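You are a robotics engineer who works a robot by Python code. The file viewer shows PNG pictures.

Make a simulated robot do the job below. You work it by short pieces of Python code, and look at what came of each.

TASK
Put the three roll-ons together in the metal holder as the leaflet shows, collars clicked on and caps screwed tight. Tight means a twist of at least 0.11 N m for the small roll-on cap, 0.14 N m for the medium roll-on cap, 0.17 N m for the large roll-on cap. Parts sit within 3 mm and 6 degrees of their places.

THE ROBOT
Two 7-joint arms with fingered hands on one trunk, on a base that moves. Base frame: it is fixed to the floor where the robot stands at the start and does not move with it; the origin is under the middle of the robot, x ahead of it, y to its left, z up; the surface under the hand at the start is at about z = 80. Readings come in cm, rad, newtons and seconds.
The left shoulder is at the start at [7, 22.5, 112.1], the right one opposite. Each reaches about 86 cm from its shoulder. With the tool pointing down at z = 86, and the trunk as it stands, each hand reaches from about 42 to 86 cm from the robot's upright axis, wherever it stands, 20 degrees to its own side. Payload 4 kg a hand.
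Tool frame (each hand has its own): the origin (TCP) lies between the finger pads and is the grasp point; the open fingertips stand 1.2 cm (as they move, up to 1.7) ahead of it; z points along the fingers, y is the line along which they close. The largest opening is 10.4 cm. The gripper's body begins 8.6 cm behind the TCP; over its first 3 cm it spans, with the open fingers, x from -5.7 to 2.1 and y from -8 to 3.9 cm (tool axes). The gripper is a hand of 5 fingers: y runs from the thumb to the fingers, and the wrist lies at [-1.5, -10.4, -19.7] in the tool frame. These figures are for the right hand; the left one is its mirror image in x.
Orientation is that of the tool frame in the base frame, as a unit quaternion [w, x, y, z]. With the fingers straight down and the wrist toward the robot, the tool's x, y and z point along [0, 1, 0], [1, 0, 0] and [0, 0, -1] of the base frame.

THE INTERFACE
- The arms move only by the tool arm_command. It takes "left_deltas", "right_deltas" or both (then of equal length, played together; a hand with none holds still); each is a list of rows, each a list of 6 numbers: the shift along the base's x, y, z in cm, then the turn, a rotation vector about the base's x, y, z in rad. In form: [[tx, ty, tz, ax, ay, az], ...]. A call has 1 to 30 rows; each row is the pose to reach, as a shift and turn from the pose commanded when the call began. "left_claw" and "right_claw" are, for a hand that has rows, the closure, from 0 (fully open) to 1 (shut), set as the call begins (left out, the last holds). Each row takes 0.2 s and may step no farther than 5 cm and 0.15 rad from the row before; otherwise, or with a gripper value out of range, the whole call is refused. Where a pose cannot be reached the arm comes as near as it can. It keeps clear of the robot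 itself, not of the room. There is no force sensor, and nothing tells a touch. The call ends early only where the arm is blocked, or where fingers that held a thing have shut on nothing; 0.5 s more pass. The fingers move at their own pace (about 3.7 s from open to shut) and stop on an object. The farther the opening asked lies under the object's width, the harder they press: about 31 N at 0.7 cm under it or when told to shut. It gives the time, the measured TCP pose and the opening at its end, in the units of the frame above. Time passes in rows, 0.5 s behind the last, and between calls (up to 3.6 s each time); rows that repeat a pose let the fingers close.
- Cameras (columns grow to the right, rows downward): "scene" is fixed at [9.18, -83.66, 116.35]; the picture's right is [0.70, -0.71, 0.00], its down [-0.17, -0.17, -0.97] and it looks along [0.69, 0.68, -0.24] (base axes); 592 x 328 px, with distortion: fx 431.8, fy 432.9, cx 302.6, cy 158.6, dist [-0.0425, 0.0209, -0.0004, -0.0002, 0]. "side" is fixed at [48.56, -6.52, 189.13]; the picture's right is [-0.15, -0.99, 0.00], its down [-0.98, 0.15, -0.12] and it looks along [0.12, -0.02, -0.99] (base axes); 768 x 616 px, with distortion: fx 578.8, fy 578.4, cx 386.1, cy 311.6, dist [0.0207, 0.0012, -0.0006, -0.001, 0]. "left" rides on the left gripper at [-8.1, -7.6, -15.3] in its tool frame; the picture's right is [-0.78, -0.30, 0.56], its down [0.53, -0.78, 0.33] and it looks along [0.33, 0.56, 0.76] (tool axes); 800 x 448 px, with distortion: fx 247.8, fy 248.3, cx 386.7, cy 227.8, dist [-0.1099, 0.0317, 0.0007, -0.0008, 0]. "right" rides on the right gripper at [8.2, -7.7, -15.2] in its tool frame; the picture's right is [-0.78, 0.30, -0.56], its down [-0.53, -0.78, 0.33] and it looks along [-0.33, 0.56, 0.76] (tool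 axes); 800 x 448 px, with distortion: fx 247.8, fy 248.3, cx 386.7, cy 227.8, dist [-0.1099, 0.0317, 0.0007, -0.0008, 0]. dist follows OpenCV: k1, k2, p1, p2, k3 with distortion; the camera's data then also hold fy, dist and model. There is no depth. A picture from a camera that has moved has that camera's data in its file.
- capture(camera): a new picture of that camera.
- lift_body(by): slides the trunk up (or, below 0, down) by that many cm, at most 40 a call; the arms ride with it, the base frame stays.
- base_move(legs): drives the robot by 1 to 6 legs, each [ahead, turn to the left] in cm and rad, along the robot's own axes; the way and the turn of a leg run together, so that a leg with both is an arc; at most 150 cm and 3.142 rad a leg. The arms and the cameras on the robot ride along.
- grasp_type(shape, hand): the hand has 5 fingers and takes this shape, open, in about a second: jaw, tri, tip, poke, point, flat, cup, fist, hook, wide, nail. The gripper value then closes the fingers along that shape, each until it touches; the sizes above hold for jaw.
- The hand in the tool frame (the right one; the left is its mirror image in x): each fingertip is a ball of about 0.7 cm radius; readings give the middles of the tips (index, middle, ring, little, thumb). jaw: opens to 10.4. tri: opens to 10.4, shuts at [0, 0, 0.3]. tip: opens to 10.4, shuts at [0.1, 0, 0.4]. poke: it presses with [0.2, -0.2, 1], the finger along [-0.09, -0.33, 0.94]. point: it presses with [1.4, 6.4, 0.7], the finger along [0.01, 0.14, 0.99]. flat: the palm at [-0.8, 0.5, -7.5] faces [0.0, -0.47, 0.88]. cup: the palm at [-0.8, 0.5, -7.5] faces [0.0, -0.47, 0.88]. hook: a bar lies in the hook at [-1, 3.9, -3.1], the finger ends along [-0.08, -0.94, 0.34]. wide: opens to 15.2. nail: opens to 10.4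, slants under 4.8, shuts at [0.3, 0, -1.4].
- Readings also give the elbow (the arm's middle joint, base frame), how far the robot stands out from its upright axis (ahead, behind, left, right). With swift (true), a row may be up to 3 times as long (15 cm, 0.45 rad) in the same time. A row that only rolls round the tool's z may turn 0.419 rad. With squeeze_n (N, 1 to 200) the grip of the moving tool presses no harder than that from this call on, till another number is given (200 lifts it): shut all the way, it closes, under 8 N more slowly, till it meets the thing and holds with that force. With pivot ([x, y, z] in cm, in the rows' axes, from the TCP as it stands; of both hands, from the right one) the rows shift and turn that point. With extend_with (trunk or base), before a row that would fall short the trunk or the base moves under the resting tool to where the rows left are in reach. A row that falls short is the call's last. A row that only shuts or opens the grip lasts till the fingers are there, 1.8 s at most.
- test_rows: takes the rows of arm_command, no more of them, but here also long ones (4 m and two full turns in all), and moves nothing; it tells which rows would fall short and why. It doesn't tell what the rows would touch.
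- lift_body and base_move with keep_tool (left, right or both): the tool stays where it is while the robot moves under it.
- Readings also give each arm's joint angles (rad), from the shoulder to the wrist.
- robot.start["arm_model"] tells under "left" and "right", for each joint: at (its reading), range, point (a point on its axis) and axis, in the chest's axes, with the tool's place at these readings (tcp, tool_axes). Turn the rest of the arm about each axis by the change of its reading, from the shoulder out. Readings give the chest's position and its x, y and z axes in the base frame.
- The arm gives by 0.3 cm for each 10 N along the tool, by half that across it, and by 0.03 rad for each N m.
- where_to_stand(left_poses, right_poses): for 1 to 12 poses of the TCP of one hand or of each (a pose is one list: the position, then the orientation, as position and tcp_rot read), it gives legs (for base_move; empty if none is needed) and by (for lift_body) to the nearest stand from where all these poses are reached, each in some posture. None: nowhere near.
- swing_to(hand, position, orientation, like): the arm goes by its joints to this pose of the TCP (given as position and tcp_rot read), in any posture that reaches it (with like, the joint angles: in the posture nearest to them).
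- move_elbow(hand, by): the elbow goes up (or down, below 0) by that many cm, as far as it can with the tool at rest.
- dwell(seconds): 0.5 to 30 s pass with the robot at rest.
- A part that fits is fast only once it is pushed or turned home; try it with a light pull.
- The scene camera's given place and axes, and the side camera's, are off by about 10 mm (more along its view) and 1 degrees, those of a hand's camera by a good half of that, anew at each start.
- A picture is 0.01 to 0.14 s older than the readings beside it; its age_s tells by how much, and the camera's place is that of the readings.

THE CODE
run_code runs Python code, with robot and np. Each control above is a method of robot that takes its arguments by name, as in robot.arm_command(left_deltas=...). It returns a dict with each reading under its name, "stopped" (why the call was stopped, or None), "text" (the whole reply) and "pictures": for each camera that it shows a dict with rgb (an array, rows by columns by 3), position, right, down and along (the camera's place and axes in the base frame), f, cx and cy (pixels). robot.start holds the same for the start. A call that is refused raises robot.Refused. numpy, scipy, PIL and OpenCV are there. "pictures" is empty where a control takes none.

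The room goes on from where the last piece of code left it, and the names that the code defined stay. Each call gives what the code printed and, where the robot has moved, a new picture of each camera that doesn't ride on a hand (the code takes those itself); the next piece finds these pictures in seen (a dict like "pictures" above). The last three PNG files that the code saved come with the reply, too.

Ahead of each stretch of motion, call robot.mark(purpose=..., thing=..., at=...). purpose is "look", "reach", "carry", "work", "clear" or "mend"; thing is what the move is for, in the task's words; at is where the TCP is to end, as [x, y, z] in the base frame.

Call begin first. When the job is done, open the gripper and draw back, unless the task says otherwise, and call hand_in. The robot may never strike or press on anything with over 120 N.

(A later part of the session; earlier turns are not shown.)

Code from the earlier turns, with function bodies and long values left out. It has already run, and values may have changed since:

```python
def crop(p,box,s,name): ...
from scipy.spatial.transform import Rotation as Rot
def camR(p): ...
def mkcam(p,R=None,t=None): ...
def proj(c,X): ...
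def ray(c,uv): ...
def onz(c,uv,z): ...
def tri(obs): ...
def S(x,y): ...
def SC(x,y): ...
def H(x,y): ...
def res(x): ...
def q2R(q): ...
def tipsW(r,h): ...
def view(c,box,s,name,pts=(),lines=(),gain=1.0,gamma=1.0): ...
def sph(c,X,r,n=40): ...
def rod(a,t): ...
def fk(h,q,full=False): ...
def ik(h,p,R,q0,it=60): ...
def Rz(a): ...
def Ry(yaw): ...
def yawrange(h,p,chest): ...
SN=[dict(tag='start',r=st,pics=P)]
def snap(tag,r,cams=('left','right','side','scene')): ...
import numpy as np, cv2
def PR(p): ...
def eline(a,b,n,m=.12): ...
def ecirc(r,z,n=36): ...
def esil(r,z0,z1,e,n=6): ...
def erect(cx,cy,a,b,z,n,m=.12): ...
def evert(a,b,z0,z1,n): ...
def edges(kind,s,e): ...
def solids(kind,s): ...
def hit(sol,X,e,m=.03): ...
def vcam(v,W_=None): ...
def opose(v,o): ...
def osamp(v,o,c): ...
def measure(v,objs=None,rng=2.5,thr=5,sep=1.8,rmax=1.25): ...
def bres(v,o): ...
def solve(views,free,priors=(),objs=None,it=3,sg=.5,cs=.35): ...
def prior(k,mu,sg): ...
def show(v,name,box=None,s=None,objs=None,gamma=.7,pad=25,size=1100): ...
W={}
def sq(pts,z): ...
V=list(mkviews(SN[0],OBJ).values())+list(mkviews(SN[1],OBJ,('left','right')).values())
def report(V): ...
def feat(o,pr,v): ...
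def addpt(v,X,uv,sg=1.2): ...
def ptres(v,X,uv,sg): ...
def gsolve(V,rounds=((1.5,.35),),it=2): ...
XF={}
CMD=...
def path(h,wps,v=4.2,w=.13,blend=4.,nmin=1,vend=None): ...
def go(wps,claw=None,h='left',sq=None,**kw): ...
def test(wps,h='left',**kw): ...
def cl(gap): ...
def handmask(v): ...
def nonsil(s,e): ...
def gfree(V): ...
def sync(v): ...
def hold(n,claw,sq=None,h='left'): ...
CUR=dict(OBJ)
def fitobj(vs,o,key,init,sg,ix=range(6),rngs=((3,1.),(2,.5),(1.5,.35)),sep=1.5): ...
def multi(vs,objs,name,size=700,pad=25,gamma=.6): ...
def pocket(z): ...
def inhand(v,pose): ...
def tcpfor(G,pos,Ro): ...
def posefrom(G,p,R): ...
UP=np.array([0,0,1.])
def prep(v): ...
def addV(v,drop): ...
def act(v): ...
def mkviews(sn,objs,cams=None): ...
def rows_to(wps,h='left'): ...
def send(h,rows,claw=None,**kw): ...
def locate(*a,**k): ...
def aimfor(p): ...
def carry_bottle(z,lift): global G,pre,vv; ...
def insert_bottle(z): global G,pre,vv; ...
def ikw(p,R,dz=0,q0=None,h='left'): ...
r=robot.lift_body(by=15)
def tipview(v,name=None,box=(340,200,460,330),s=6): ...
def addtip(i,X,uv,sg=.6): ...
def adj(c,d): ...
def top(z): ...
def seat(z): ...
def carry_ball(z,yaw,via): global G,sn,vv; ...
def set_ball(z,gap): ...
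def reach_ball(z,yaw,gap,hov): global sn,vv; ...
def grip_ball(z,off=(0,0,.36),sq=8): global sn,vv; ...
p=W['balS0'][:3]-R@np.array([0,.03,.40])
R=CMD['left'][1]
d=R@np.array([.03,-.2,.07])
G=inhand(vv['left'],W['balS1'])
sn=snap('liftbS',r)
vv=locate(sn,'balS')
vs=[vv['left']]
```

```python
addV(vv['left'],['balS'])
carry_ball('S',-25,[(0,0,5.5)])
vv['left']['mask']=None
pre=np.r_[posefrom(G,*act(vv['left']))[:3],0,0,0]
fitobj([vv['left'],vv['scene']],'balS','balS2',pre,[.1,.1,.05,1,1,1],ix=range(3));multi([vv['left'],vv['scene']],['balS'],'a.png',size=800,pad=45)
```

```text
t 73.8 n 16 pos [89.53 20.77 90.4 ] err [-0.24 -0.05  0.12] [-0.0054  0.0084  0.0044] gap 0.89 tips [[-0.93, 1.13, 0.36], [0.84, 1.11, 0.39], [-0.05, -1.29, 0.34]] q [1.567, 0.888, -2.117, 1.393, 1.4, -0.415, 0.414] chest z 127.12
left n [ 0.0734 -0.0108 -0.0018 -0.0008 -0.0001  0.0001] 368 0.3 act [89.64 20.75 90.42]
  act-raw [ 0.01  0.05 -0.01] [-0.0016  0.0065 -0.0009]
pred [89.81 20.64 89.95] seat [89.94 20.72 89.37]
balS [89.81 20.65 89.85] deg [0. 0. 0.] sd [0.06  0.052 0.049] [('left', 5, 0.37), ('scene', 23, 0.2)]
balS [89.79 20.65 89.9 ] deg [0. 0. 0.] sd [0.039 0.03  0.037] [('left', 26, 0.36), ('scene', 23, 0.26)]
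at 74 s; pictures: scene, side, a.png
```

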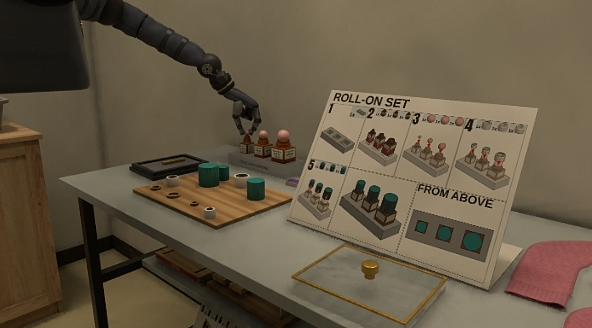

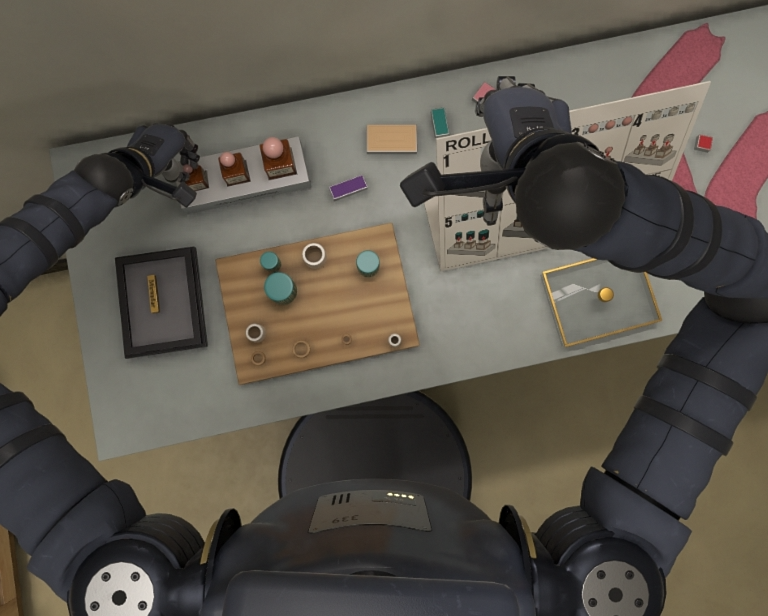

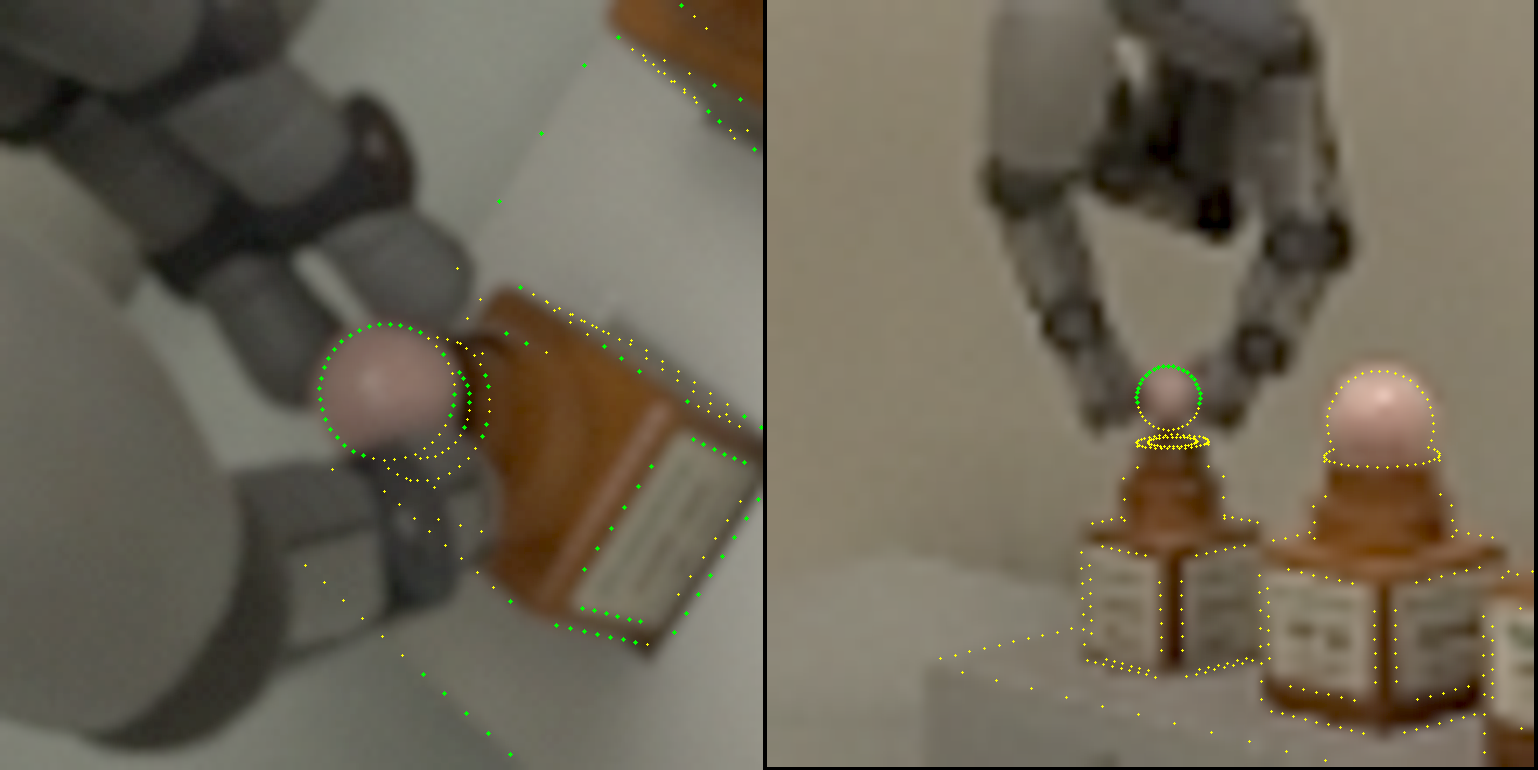

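```python
prep(vv['left']);set_ball('S',2.8)
sn=snap('relbS',r);vv=locate(sn,'balS')
fitobj([vv['left'],vv['scene']],'balS','balS3',W['balS3'],[.1,.1,.1,1,1,1],ix=range(3));multi([vv['left'],vv['scene']],['balS'],'a.png',size=700,pad=45)
addV(vv['left'],[])
for z in 'SML': XF['bal'+z+'3']=[0,1,2]
sd=gsolve(V,((1.5,.35),))
for k in W:
    if k[:3] in('cam','col','cap','hol') or k[-1]=='3' or k[:6] in('sh_col','sh_cap','sh_bot'): print(k,W[k].round(3))
```

```text
t 74.6 n 2 pos [89.85 20.69 90.12] err [ 0.07 -0.13  0.23] [-0.0012 -0.0051  0.0005] gap 0.93 tips [[-0.93, 1.13, 0.36], [0.89, 0.99, 0.32], [-0.05, -1.29, 0.34]] q [1.555, 0.881, -2.112, 1.379, 1.401, -0.401, 0.407] chest z 127.12
t 76.1 n 1 pos [89.79 20.84 89.86] err [ 0.01  0.02 -0.03] [-0.0012 -0.0051  0.0005] gap 2.76 tips [[-0.89, 2.14, 0.43], [0.78, 2.11, 0.38], [-0.11, -2.2, 0.28]] q [1.552, 0.883, -2.114, 1.377, 1.401, -0.401, 0.405] chest z 127.12
left n [ 0.0046  0.0009 -0.0322 -0.0005  0.0004 -0.0003] 356 0.31 act [89.75 20.88 89.82]
  act-raw [-0.02  0.11 -0.08] [-0.0022  0.0021 -0.0013]
balS [89.95 20.73 89.29] deg [0. 0. 0.] sd [0.04  0.023 0.047] [('left', 32, 0.36), ('scene', 14, 0.05)]
cam_side [0.135 0.894 1.1   0.003 0.014 0.002]
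cam_scene [-0.639  0.97  -0.04  -0.011  0.006 -0.006]
cam_left [ 0.076  0.584 -0.217 -0.002 -0.012  0.013]
cam_right [ 0.787 -0.101  0.933 -0.006  0.004  0.003]
sh_botS [1.579 5.37  1.167 6.75  0.845 7.445 0.583 1.264 2.303 5.042]
sh_botM [2.024 6.037 1.581 7.05  1.318 8.104 0.975 1.722 2.862 5.623]
sh_botL [2.517 6.379 2.138 7.4   1.801 8.523 1.372 2.203 3.302 6.03 ]
colS0 [ 55.13  -10.604  80.999   0.      0.      0.   ]
sh_colS [1.221 1.842 1.087 0.697]
capS0 [72.836  9.691 81.006  0.     0.     0.   ]
sh_capS [1.61  3.656]
colM0 [60.394 14.251 81.002  0.     0.     0.   ]
sh_colM [1.675 2.278 1.543 1.103]
capM0 [69.714 -7.931 81.004  0.     0.     0.   ]
sh_capM [2.062 4.34 ]
colL0 [72.945  1.634 81.003  0.     0.     0.   ]
sh_colL [2.18  2.747 2.039 1.566]
capL0 [67.507  8.392 81.007  0.     0.     0.   ]
sh_capL [2.571 5.165]
hol0 [90.377 12.752 83.657  0.     0.     0.073]
botS3 [89.849 20.68  81.366  0.     0.     0.069]
botM3 [90.339 13.518 81.389  0.     0.     0.088]
botL3 [90.901  5.346 81.447 -0.     0.     0.06 ]
balL3 [90.928  5.334 90.992  0.     0.     0.   ]
balM3 [90.385 13.488 90.205  0.     0.     0.   ]
balS3 [89.821 20.668 89.444  0.     0.     0.   ]
at 76 s; pictures: scene, side, a.png
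```

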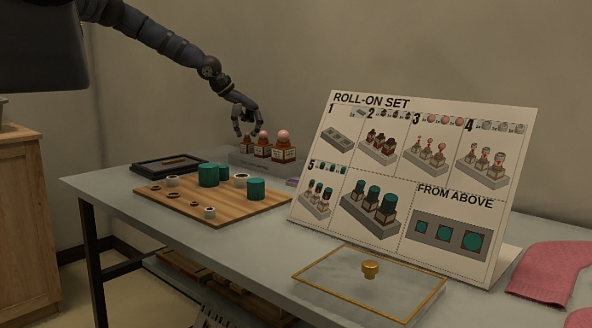

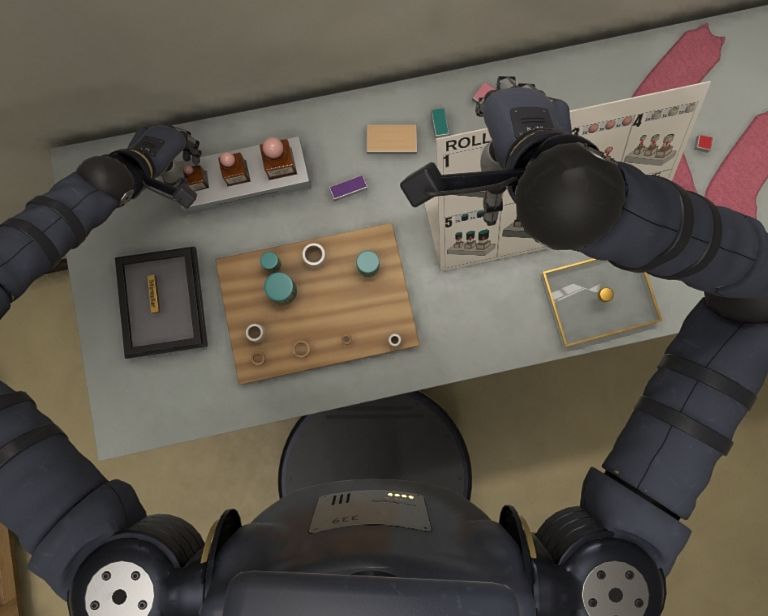

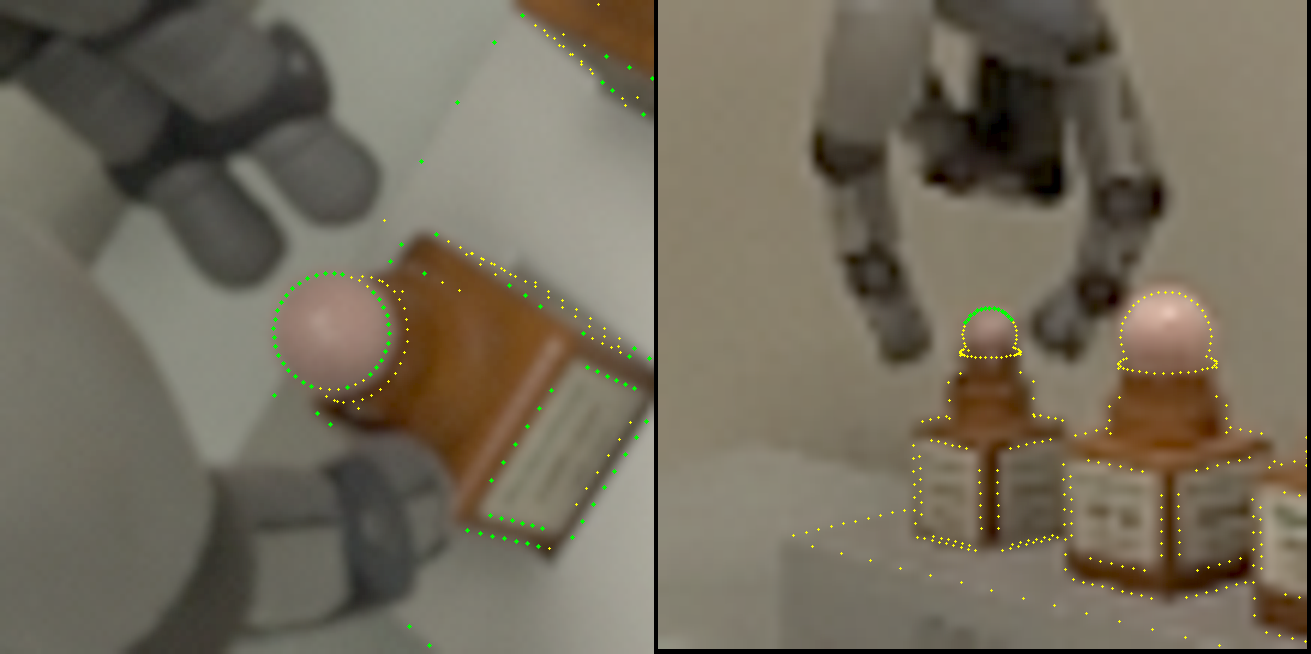

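```python
GH=dict(colS=1.0,colM=1.25,colL=1.5)
def reach_obj(o,yaw,gap,hov,name,up=4.8,over=5.):
    global vv,sn
    gp=W[o+'0'][:3]+(GH[o]+.36)*UP
    robot.mark(purpose='reach',thing=name,at=gp.round(1).tolist());aimfor(gp)
    go([(CMD['left'][0]+up*UP,None),(gp+over*UP,Ry(yaw)),(gp+hov*UP,None)],claw=cl(gap),blend=1.8)
    sn=snap('at'+o,r);vv=locate(sn,o);vs=[vv['left'],vv['scene']]
    fitobj(vs,o,o+'0',W[o+'0'],[.07,.07,.02,1,1,1],ix=range(3));print(inhand(vv['left'],W[o+'0'])[0]);multi(vs,[o],'a.png',size=600,pad=40)
reach_obj('colL',-25,5.4,.8,'large roll-on collar',over=6.5)
```

```text
t 79.0 n 12 pos [72.69  1.62 83.66] err [-0.25 -0.01 -0.  ] [-0.0049  0.004   0.0044] gap 5.22 tips [[-0.9, 3.34, 0.39], [0.86, 3.34, 0.39], [0.04, -3.48, 0.26]] q [1.274, 0.663, -1.99, 1.871, 0.386, -0.901, 1.503] chest z 127.11
left n [ 0.0495  0.0064 -0.055   0.0008  0.0008 -0.0009] 254 0.23 act [72.81  1.63 83.55]
  act-raw [-0.06  0.03 -0.17] [-0.0027  0.0048 -0.0013]
colL [72.95  1.65 81.  ] deg [0. 0. 0.] sd [0.014 0.009 0.018] [('left', 76, 0.11), ('scene', 12, 0.49)]
[0.09257524 0.13036923 2.557114  ]
at 79 s; pictures: scene, side, a.png
```

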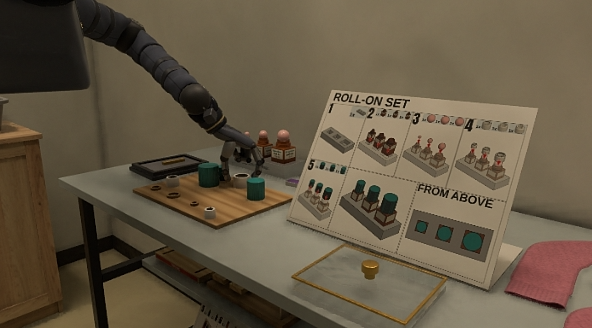

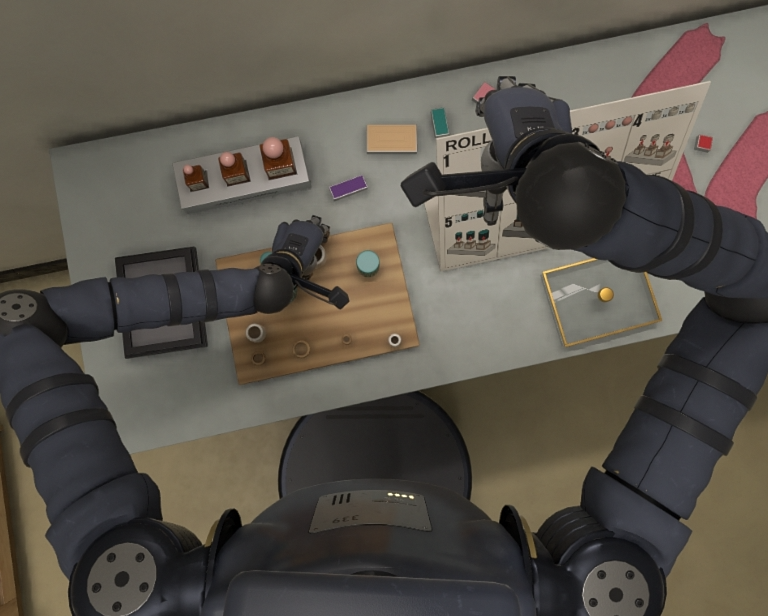

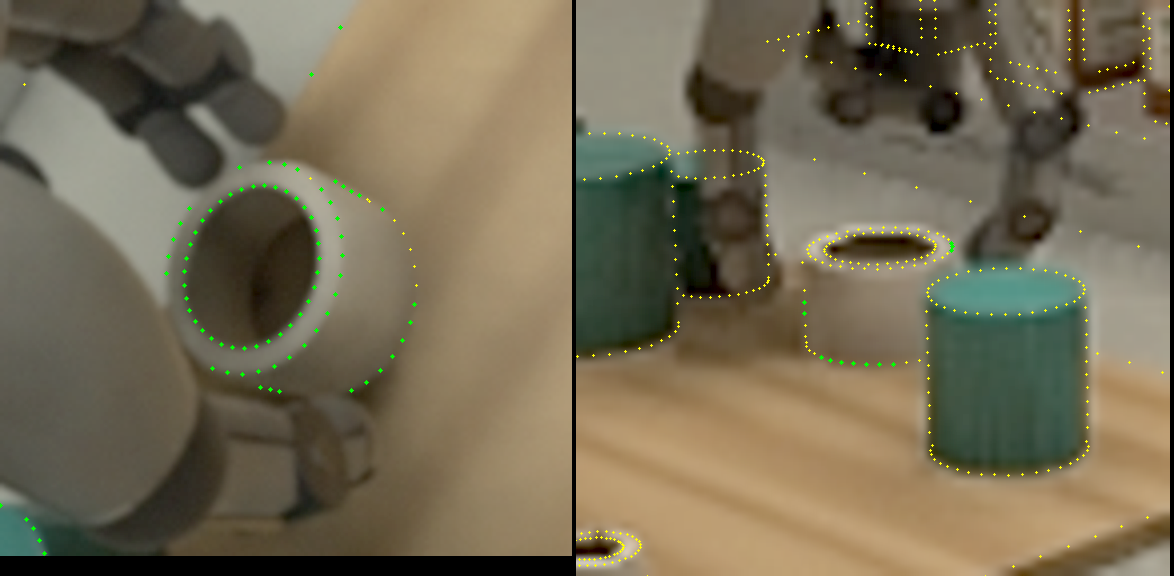

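```python
def grip_obj(o,yaw,sq):
    global vv,sn,G
    addV(vv['left'],[]);sync(vv['left']);R=Ry(yaw);p=W[o+'0'][:3]-R@np.array([0,0,GH[o]+.36])
    go([(p,R)],v=1,nmin=3)
    hold(1,1,sq=sq)
    sn=snap('grip'+o,r);vv=locate(sn,o);vs=[vv['left']]
    fitobj(vs,o,o+'1',W[o+'0'],[.2,.2,.03,.05,.05,1],ix=range(5));G=inhand(vv['left'],W[o+'1']);print(G[0]);multi(vs+[vv['scene']],[o],'b.png',size=600,pad=35)
grip_obj('colL',-25,22)
```

```text
t 79.8 n 3 pos [72.84  1.73 83.04] err [-0.11  0.08  0.18] [ 0.0011 -0.0017  0.0044] gap 5.22 tips [[-0.9, 3.34, 0.39], [0.86, 3.34, 0.39], [0.04, -3.48, 0.26]] q [1.262, 0.658, -1.99, 1.855, 0.37, -0.899, 1.504] chest z 127.11
t 81.3 n 1 pos [72.87  1.74 83.03] err [-0.08  0.09  0.17] [ 0.0011 -0.0017  0.0044] gap 3.42 tips [[-0.85, 2.53, 0.38], [1.05, 2.52, 0.32], [0.02, -2.49, 0.33]] q [1.262, 0.658, -1.99, 1.855, 0.37, -0.899, 1.504] chest z 127.11
left n [ 0.0321  0.0407 -0.0651  0.0002  0.0013 -0.0004] 257 0.23 act [72.98  1.77 82.95]
  act-raw [-0.03  0.16 -0.07] [0.0001 0.005  0.0016]
colL [73.04  1.67 81.  ] deg [0.2 0.6 0. ] sd [0.056 0.026 0.029 0.01  0.014] [('left', 43, 0.1)]
[-0.07124657  0.09917658  1.9501964 ]
at 81 s; pictures: scene, side, b.png
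```

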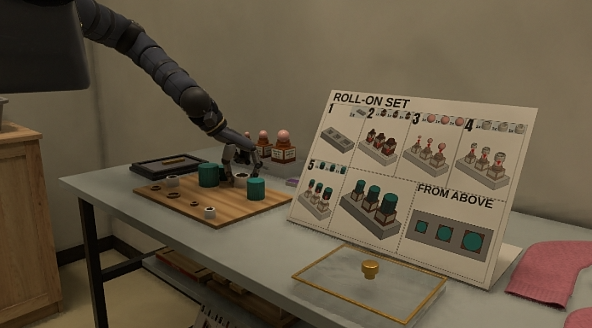

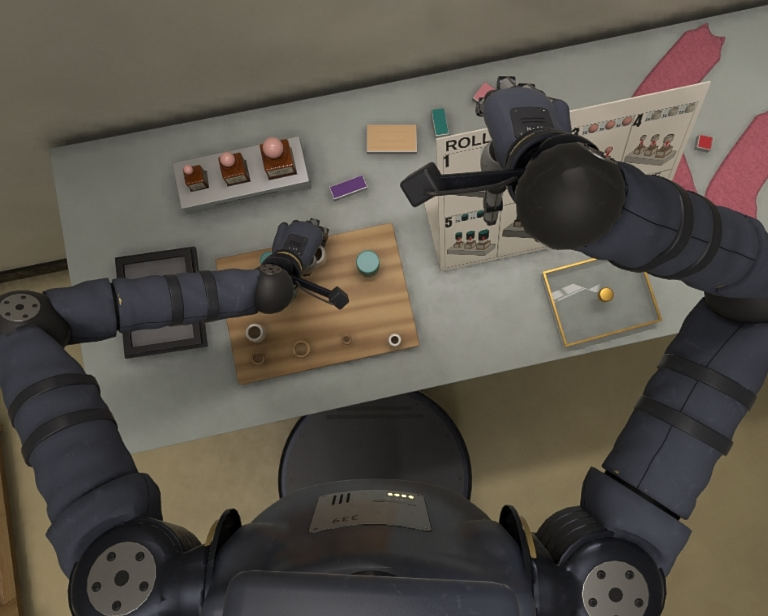

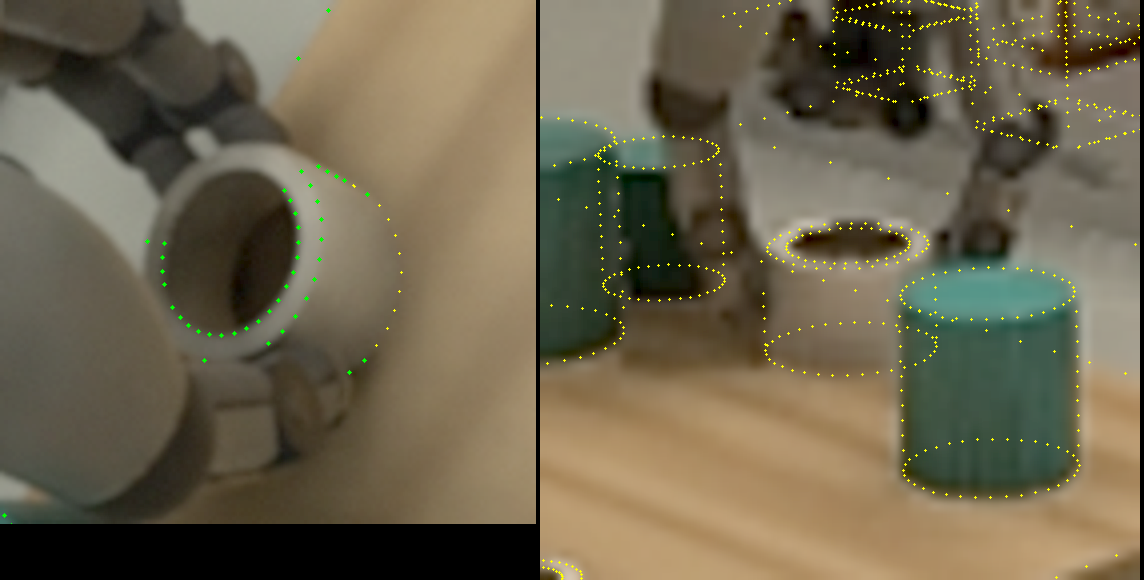

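```python
def thumbmask(v):
    c=vcam(v);m=np.zeros(c['rgb'].shape[:2],np.uint8);p,R=act(v);u=proj(c,p+np.array(v['r']['left_fingertips'])@R.T)[4]
    g=v['r']['left_finger_gap'];k=max(0,3.4-g)*.6
    cv2.fillPoly(m,[np.array([(0,275),(170,262),(245,198),(310,166),(326,178),(326,233),(345+k,246),(363+k,266),(374+k,288),(377+k,300),(375,325),(358,335),(290,305),(245,378),(195,448),(0,448)]).astype(np.int32)],1)
    cv2.line(m,(374,int(305-max(0,3.4-g)*3)),(int(u[0]-2),int(u[1]+2)),1,27)
    return m>0
def axis(z): return (W['bal'+z+'3'][:2]+W['bot'+z+'3'][:2])/2
def fitheld(o,key,pre,sg=(.1,.1,.06,.03,.03,1),cams_=('left','scene'),**k):
    vv['left']['mask']=thumbmask(vv['left']);out=fitobj([vv[c] for c in cams_],o,key,pre,sg,ix=range(5),**k);prep(vv['left']);print('  inhand',inhand(vv['left'],out)[0].round(2),'pred',pre[:3].round(2),np.degrees(pre[3:5]).round(1));return out
def upright(G,yaw):
    a=Ry(yaw)@G[1][:,2];w=np.cross(a,UP);return Rot.from_rotvec(w).as_matrix()@Ry(yaw)
def carry_obj(o,yaw,zh,zc,name,lift=5.):
    global vv,sn,pre
    z=o[3];R=upright(G,yaw);p=np.r_[axis(z),zh]-R@G[0]
    robot.mark(purpose='carry',thing=name,at=p.round(1).tolist());aimfor(p);p0=CMD['left'][0]
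    pc=p+(zc-zh)*UP;d=pc-p0;d[2]=0;d/=np.linalg.norm(d)
    go([(p0+lift*UP,None),(pc-6*d+.3*UP,R),(pc+.3*UP,None),(p,None)],blend=1.5,v=3.8)
    sn=snap('ov'+o,r);W[o+'2']=posefrom(G,*CMD['left']);CUR[o]=o+'2'
    vv=locate(sn,o);pre=posefrom(G,*act(vv['left']))
    fitheld(o,o+'2',pre);print('axis',axis(z));multi([vv['left'],vv['scene'],vv['side']],[o],'a.png',size=600,pad=35)
G=inhand(vv['left'],np.r_[W['colL1'][:3],0,0,0])
carry_obj('colL',-45,W['balL3'][2]+1.1,W['balL3'][2]+3.2,'large roll-on collar')
```

```text
t 84.0 n 11 pos [90.83  5.62 94.08] err [-0.06  0.16  0.04] [-0.0053  0.0019  0.005 ] gap 3.39 tips [[-0.85, 2.53, 0.38], [1.05, 2.52, 0.32], [0.02, -2.49, 0.33]] q [1.576, 0.609, -2.019, 1.272, 1.717, -0.501, -0.002] chest z 127.09
left n [-0.0333  0.0422 -0.0625  0.0007  0.0004 -0.0014] 330 0.23 act [90.89  5.57 94.05]
  act-raw [ 0.05  0.23 -0.1 ] [-0.002   0.0019 -0.001 ]
colL [90.9   5.43 92.11] deg [  0.3   0.3 -20. ] sd [0.037 0.026 0.04  0.01  0.007] [('left', 69, 0.16), ('scene', 13, 0.43)]
  inhand [-0.09  0.1   1.94] pred [90.91  5.44 92.1 ] [-0.3  0.1]
axis [90.91481814  5.34011063]
at 84 s; pictures: scene, side, a.png
```

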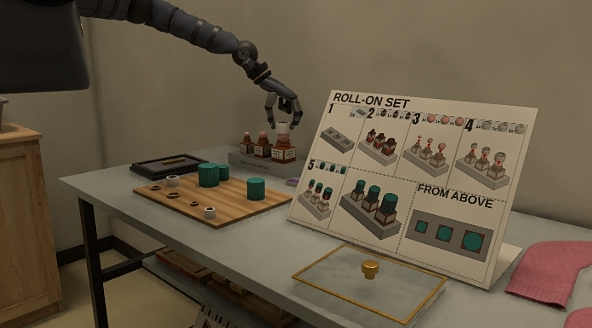

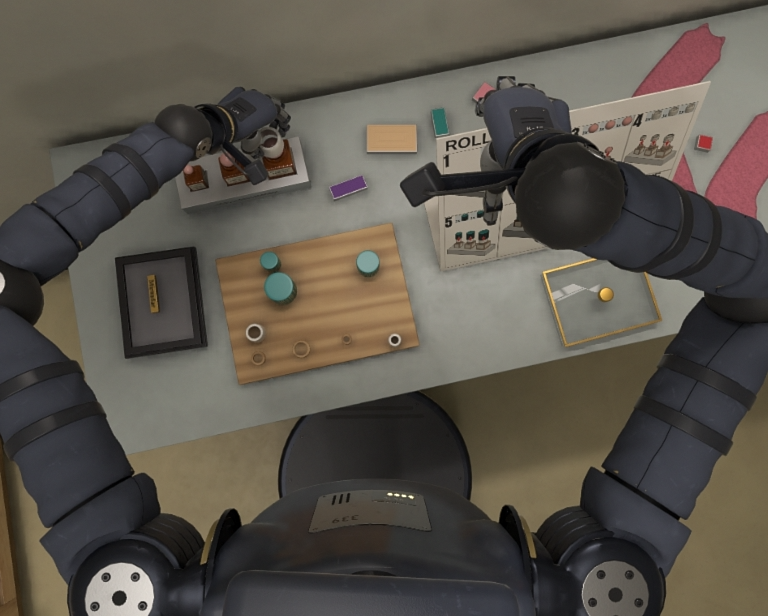

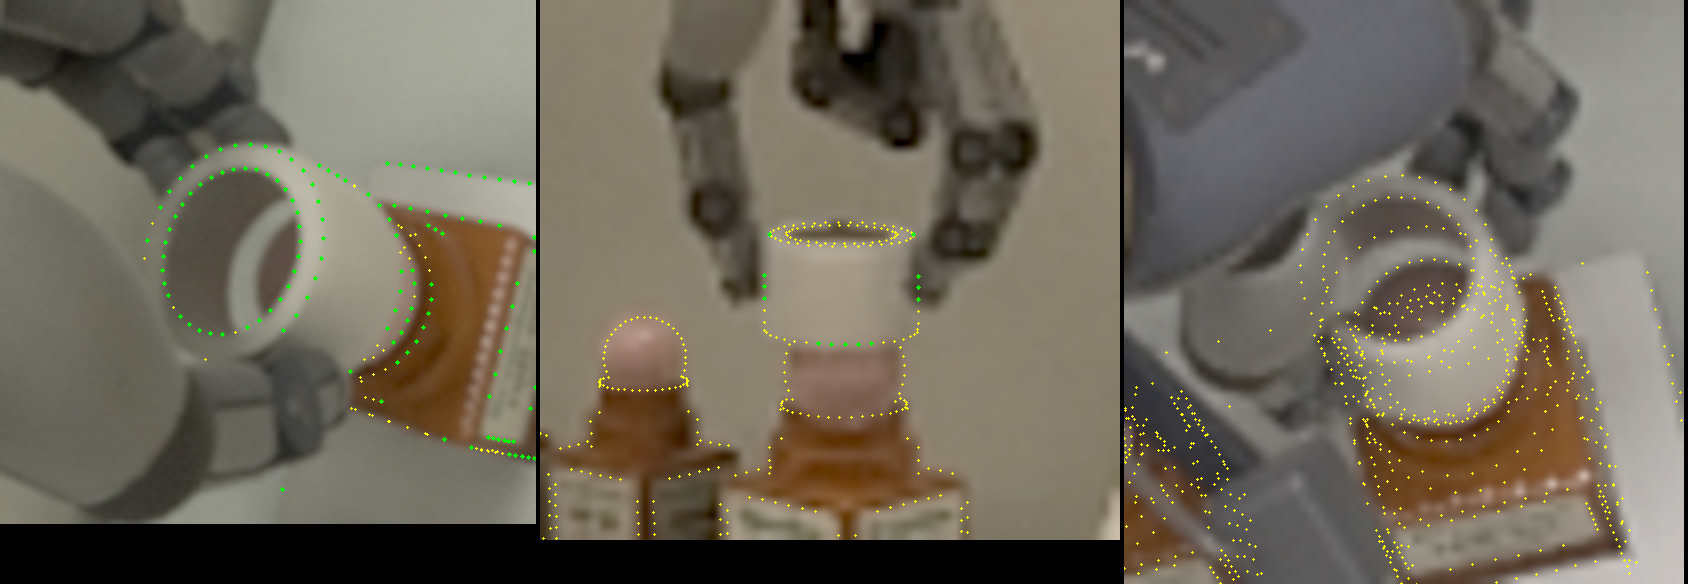

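```python
def lower(o,zs,key,est=None,tilt=.5,sg=(.1,.1,.08,.03,.03,1),claw=None,xy=None,**kw):
    global vv,sn,pre,G
    z=o[3];sync(vv['left']);e=W[CUR[o]].copy() if est is None else est
    pr_=posefrom(G,*act(vv['left']));e[3:5]=tilt*e[3:5]+(1-tilt)*pr_[3:5]
    G=inhand(vv['left'],e);R0=CMD['left'][1];R=Rot.from_rotvec(np.cross(R0@G[1][:,2],UP)).as_matrix()@R0
    send('left',rows_to([(np.r_[axis(z) if xy is None else xy,h]-R@G[0],R) for h in zs]),claw,**kw)
    check(o,key,sg)
def check(o,key,sg=(.1,.1,.08,.03,.03,1),pre_=None,name='a.png'):
    global vv,sn,pre
    z=o[3];sn=snap(key+str(len(SN)),r);W[key]=posefrom(G,np.array(r['left_position']),q2R(r['left_tcp_rot']));CUR[o]=key
    vv=locate(sn,o,ex=('bal'+z,'bot'+z,'col'+z));pre=posefrom(G,*act(vv['left'])) if pre_ is None else pre_
    fitheld(o,key,pre,sg)
    fitobj([vv['left'],vv['scene']],'bot'+z,'bot'+z+'4',W['bot'+z+'3'],[.1,.1,.2,.005,.005,.05]);CUR['bot'+z]='bot'+z+'3'
    print('axis',axis(z).round(2),'base over bottle',(W[key][2]-W['bot'+z+'4'][2]).round(2),'neck',W['sh_bot'+z][5].round(2));multi([vv['left'],vv['scene']],[o,'bot'+z],name,size=750,pad=20)
addV(vv['left'],['colL'])
t=top('L')[2];print(t)
lower('colL',[91.9,91.5,91.0,90.5,t+.25],'colL3')
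```

```text
89.96986311355298
t 85.4 n 5 pos [90.8   5.31 92.08] err [-0.1  -0.17 -0.08] [0.     0.0036 0.0016] gap 3.39 tips [[-0.85, 2.53, 0.38], [1.05, 2.52, 0.32], [0.02, -2.49, 0.33]] q [1.55, 0.585, -2.046, 1.244, 1.728, -0.457, -0.009] chest z 126.92
left n [-0.0043  0.0782  0.0459  0.0005  0.0005 -0.001 ] 241 0.19 act [90.82  5.29 92.11]
  act-raw [-0.03  0.04 -0.15] [-0.001   0.0043 -0.0011]
colL [90.77  5.18 90.25] deg [  0.5   0.3 -20. ] sd [0.034 0.024 0.043 0.009 0.006] [('left', 71, 0.18), ('scene', 7, 0.59)]
  inhand [-0.11  0.04  1.87] pred [90.83  5.16 90.18] [0.1 0.1]
botL [90.82  5.3  81.49] deg [0.1 0.1 3.8] sd [0.029 0.032 0.031 0.004 0.004 0.01 ] [('left', 42, 0.17), ('scene', 38, 0.09)]
axis [90.91  5.34] base over bottle 8.76 neck 8.52
at 85 s; pictures: scene, side, a.png
```

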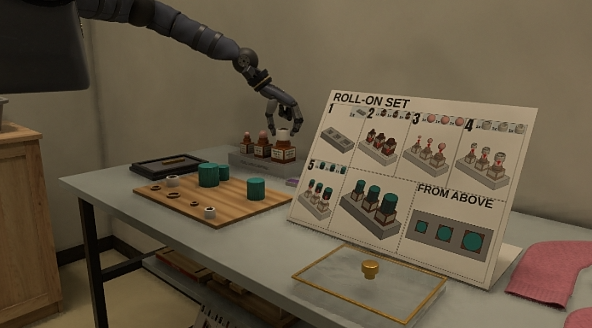

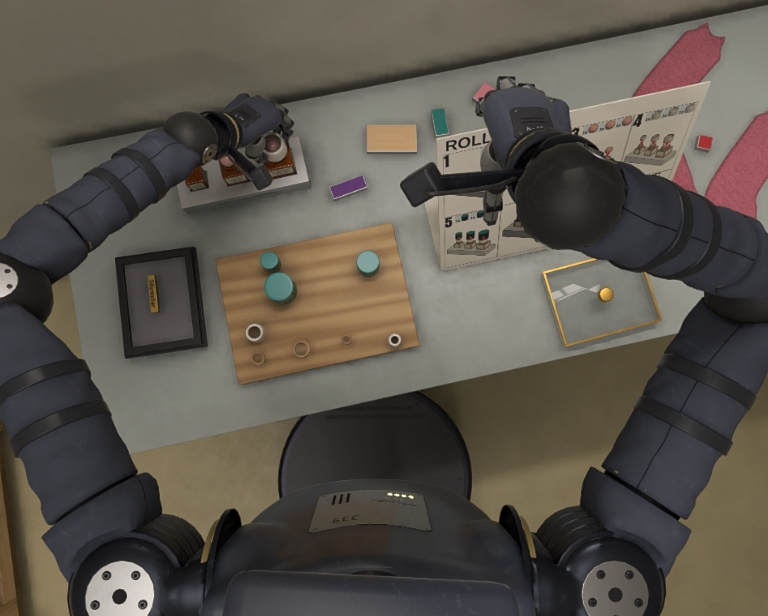

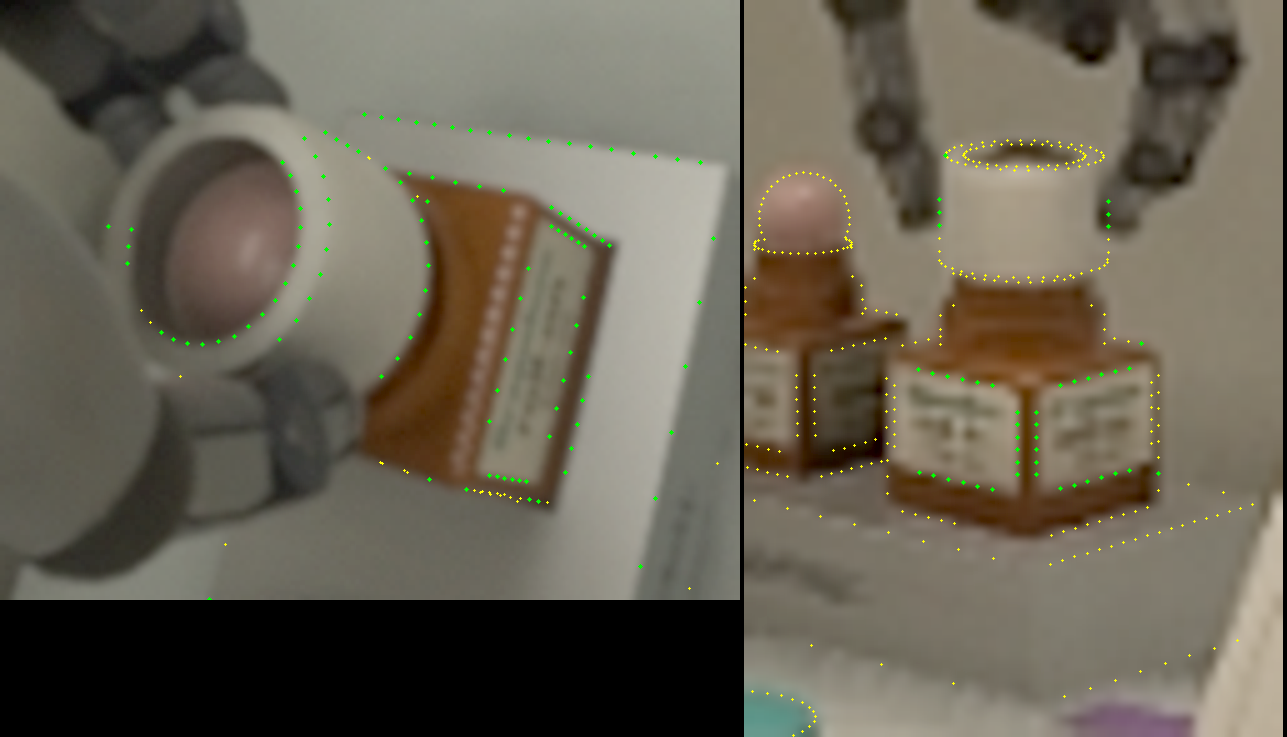

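```python
robot.mark(purpose='work',thing='large roll-on collar',at=[90.9,5.4,round(t-.8+1.9,1)])
e=W['colL3'].copy();e[:3]=(e[:3]+pre[:3])/2
lower('colL',[t+.18,t+.05,t-.15,t-.4,t-.65,t-.85],'colL3',est=e,xy=np.array([90.87,5.31]))
```

```text
t 87.1 n 6 pos [90.78  5.48 91.22] err [-0.1   0.04  0.2 ] [-0.0029 -0.0046  0.0018] gap 3.32 tips [[-0.85, 2.53, 0.38], [0.77, 2.56, 0.45], [0.09, -2.48, 0.24]] q [1.524, 0.586, -2.035, 1.23, 1.726, -0.44, -0.026] chest z 126.93
left n [ 0.0569 -0.0042 -0.0375  0.0004  0.0004 -0.0013] 226 0.22 act [90.9   5.49 91.18]
  act-raw [-0.01  0.09  0.01] [-0.003   0.0009 -0.0008]
colL [90.84  5.37 89.37] deg [  0.   -0.2 -20. ] sd [0.032 0.023 0.038 0.009 0.006] [('left', 69, 0.18), ('scene', 14, 0.47)]
  inhand [-0.12  0.02  1.81] pred [90.89  5.35 89.28] [-0.1 -0.2]
botL [90.83  5.36 81.49] deg [0. 0. 4.] sd [0.029 0.032 0.031 0.004 0.004 0.01 ] [('left', 43, 0.16), ('scene', 38, 0.06)]
axis [90.91  5.34] base over bottle 7.88 neck 8.52
at 87 s; pictures: scene, side, a.png
```

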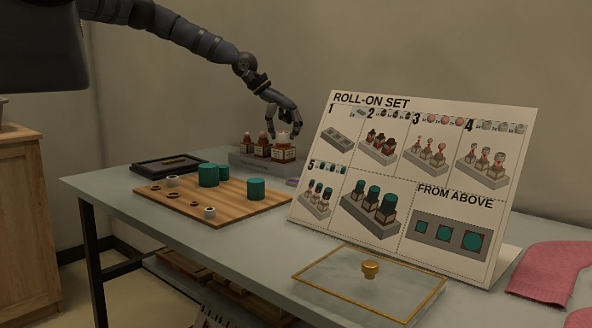

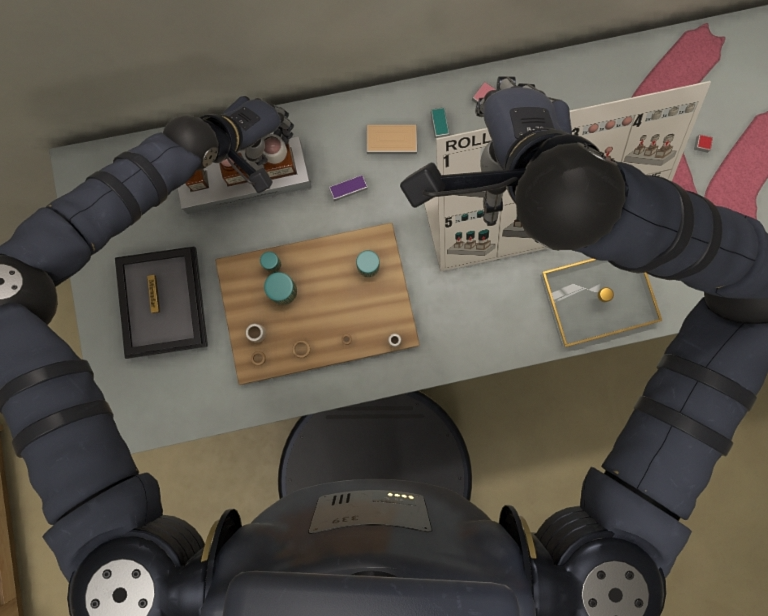

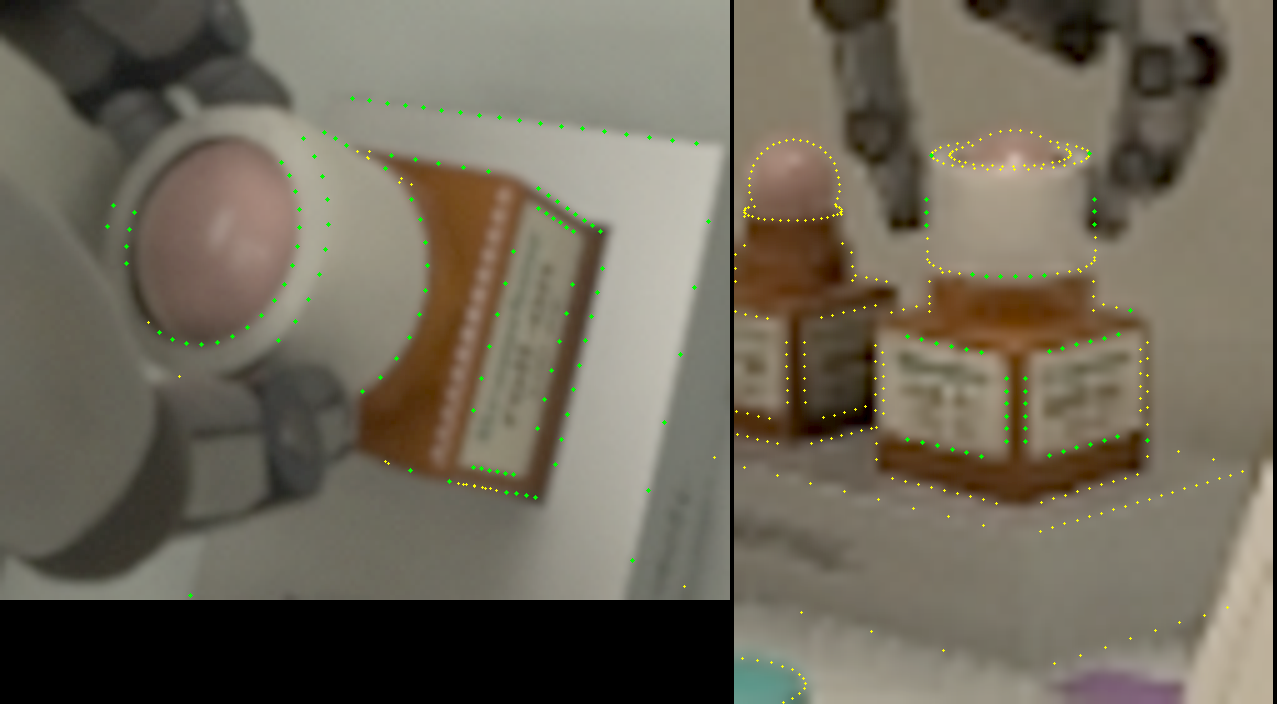

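```python
send('left',[[0,0,-z,0,0,0] for z in(.15,.3,.45,.6,.75,.85)])
check('colL','colL3',sg=(.1,.1,.3,.03,.03,1))
```

```text
t 88.5 n 6 pos [90.92  5.4  91.01] err [ 0.04 -0.04  0.84] [-0.004  -0.0072 -0.    ] gap 3.39 tips [[-0.79, 2.4, 0.42], [0.9, 2.48, 0.19], [0.09, -2.48, 0.24]] q [1.511, 0.579, -2.028, 1.218, 1.726, -0.435, -0.035] chest z 126.96
left n [-0.0431  0.0106 -0.0512  0.0005  0.0004 -0.0001] 218 0.23 act [90.94  5.39 90.97]
  act-raw [ 0.03 -0.01  0.65] [-0.0049 -0.0036 -0.0012]
colL [90.89  5.28 89.21] deg [  0.1   0.1 -20. ] sd [0.035 0.023 0.048 0.009 0.007] [('left', 65, 0.18), ('scene', 16, 0.41)]
  inhand [-0.11  0.02  1.76] pred [90.94  5.25 89.07] [-0.2 -0.4]
botL [90.87  5.3  81.5 ] deg [0.  0.1 4. ] sd [0.029 0.031 0.031 0.004 0.004 0.01 ] [('left', 39, 0.13), ('scene', 38, 0.06)]
axis [90.91  5.34] base over bottle 7.71 neck 8.52
at 89 s; pictures: scene, side, a.png
```

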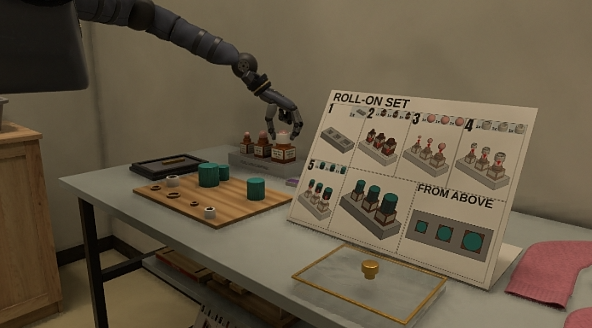

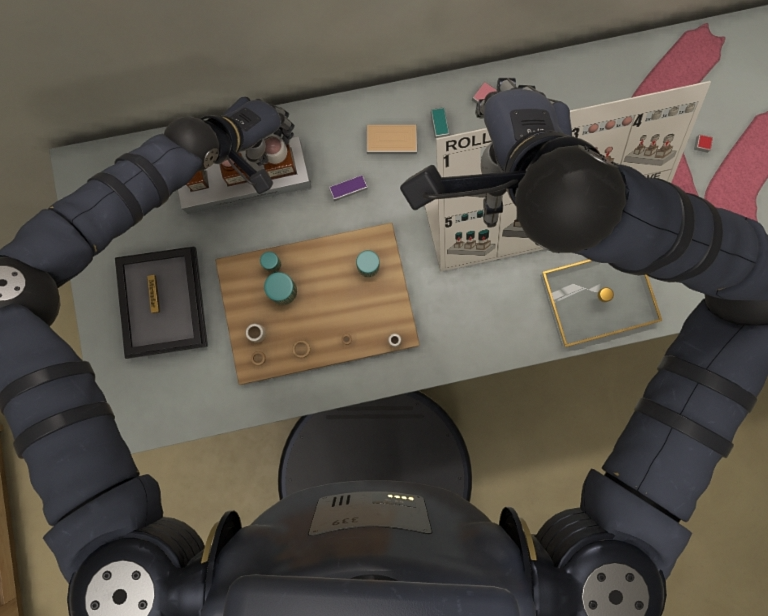

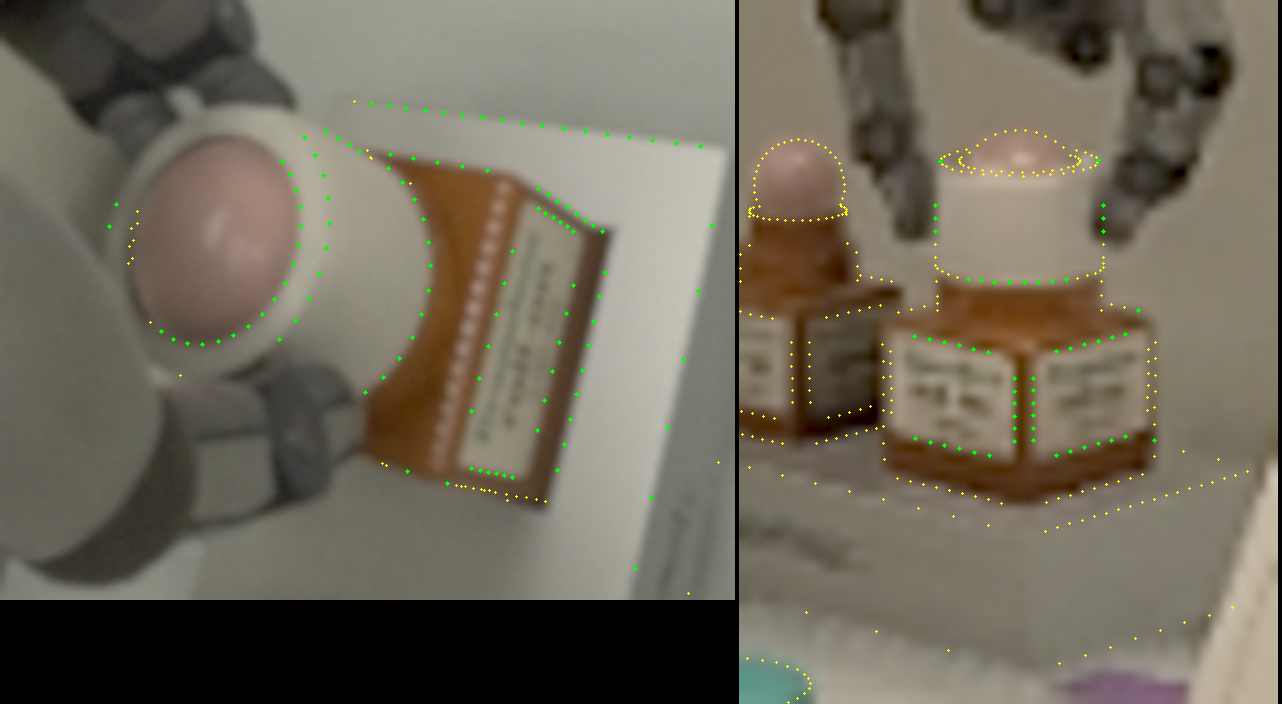

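```python
G=inhand(vv['left'],W['colL3'])
send('left',[[0,0,z,0,0,0] for z in(.4,.8,1.1,1.35)])
check('colL','colL3',sg=(.1,.1,.2,.03,.03,1))
fitobj([vv['left'],vv['scene']],'botL','botL4',W['botL3']+[0,0,.45,0,0,0],[.1,.1,.3,.005,.005,.05]);CUR['botL']='botL3'
```

```text
t 89.7 n 4 pos [90.85  5.48 91.43] err [-0.03  0.04 -0.09] [ 0.0027 -0.0023 -0.0026] gap 3.36 tips [[-0.87, 2.43, 0.39], [0.93, 2.53, 0.4], [0.05, -2.47, 0.31]] q [1.525, 0.588, -2.028, 1.236, 1.714, -0.45, -0.019] chest z 126.99
left n [ 0.0028 -0.0324 -0.0416  0.0003  0.0005 -0.0002] 231 0.21 act [90.91  5.44 91.37]
  act-raw [ 0.    0.04 -0.3 ] [ 0.0027  0.0031 -0.0028]
colL [90.81  5.32 89.56] deg [  0.6  -0.1 -20.1] sd [0.035 0.022 0.046 0.009 0.006] [('left', 76, 0.19), ('scene', 13, 0.57)]
  inhand [-0.16  0.    1.81] pred [90.85  5.34 89.6 ] [0.5 0.5]
botL [90.85  5.32 81.75] deg [0.  0.  4.8] sd [0.029 0.031 0.031 0.004 0.004 0.01 ] [('left', 40, 0.18), ('scene', 34, 0.09)]
axis [90.91  5.34] base over bottle 7.81 neck 8.52
botL [90.85  5.32 81.76] deg [0.  0.  4.8] sd [0.029 0.031 0.031 0.004 0.004 0.01 ] [('left', 40, 0.16), ('scene', 34, 0.09)]
at 90 s; pictures: scene, side, a.png
```

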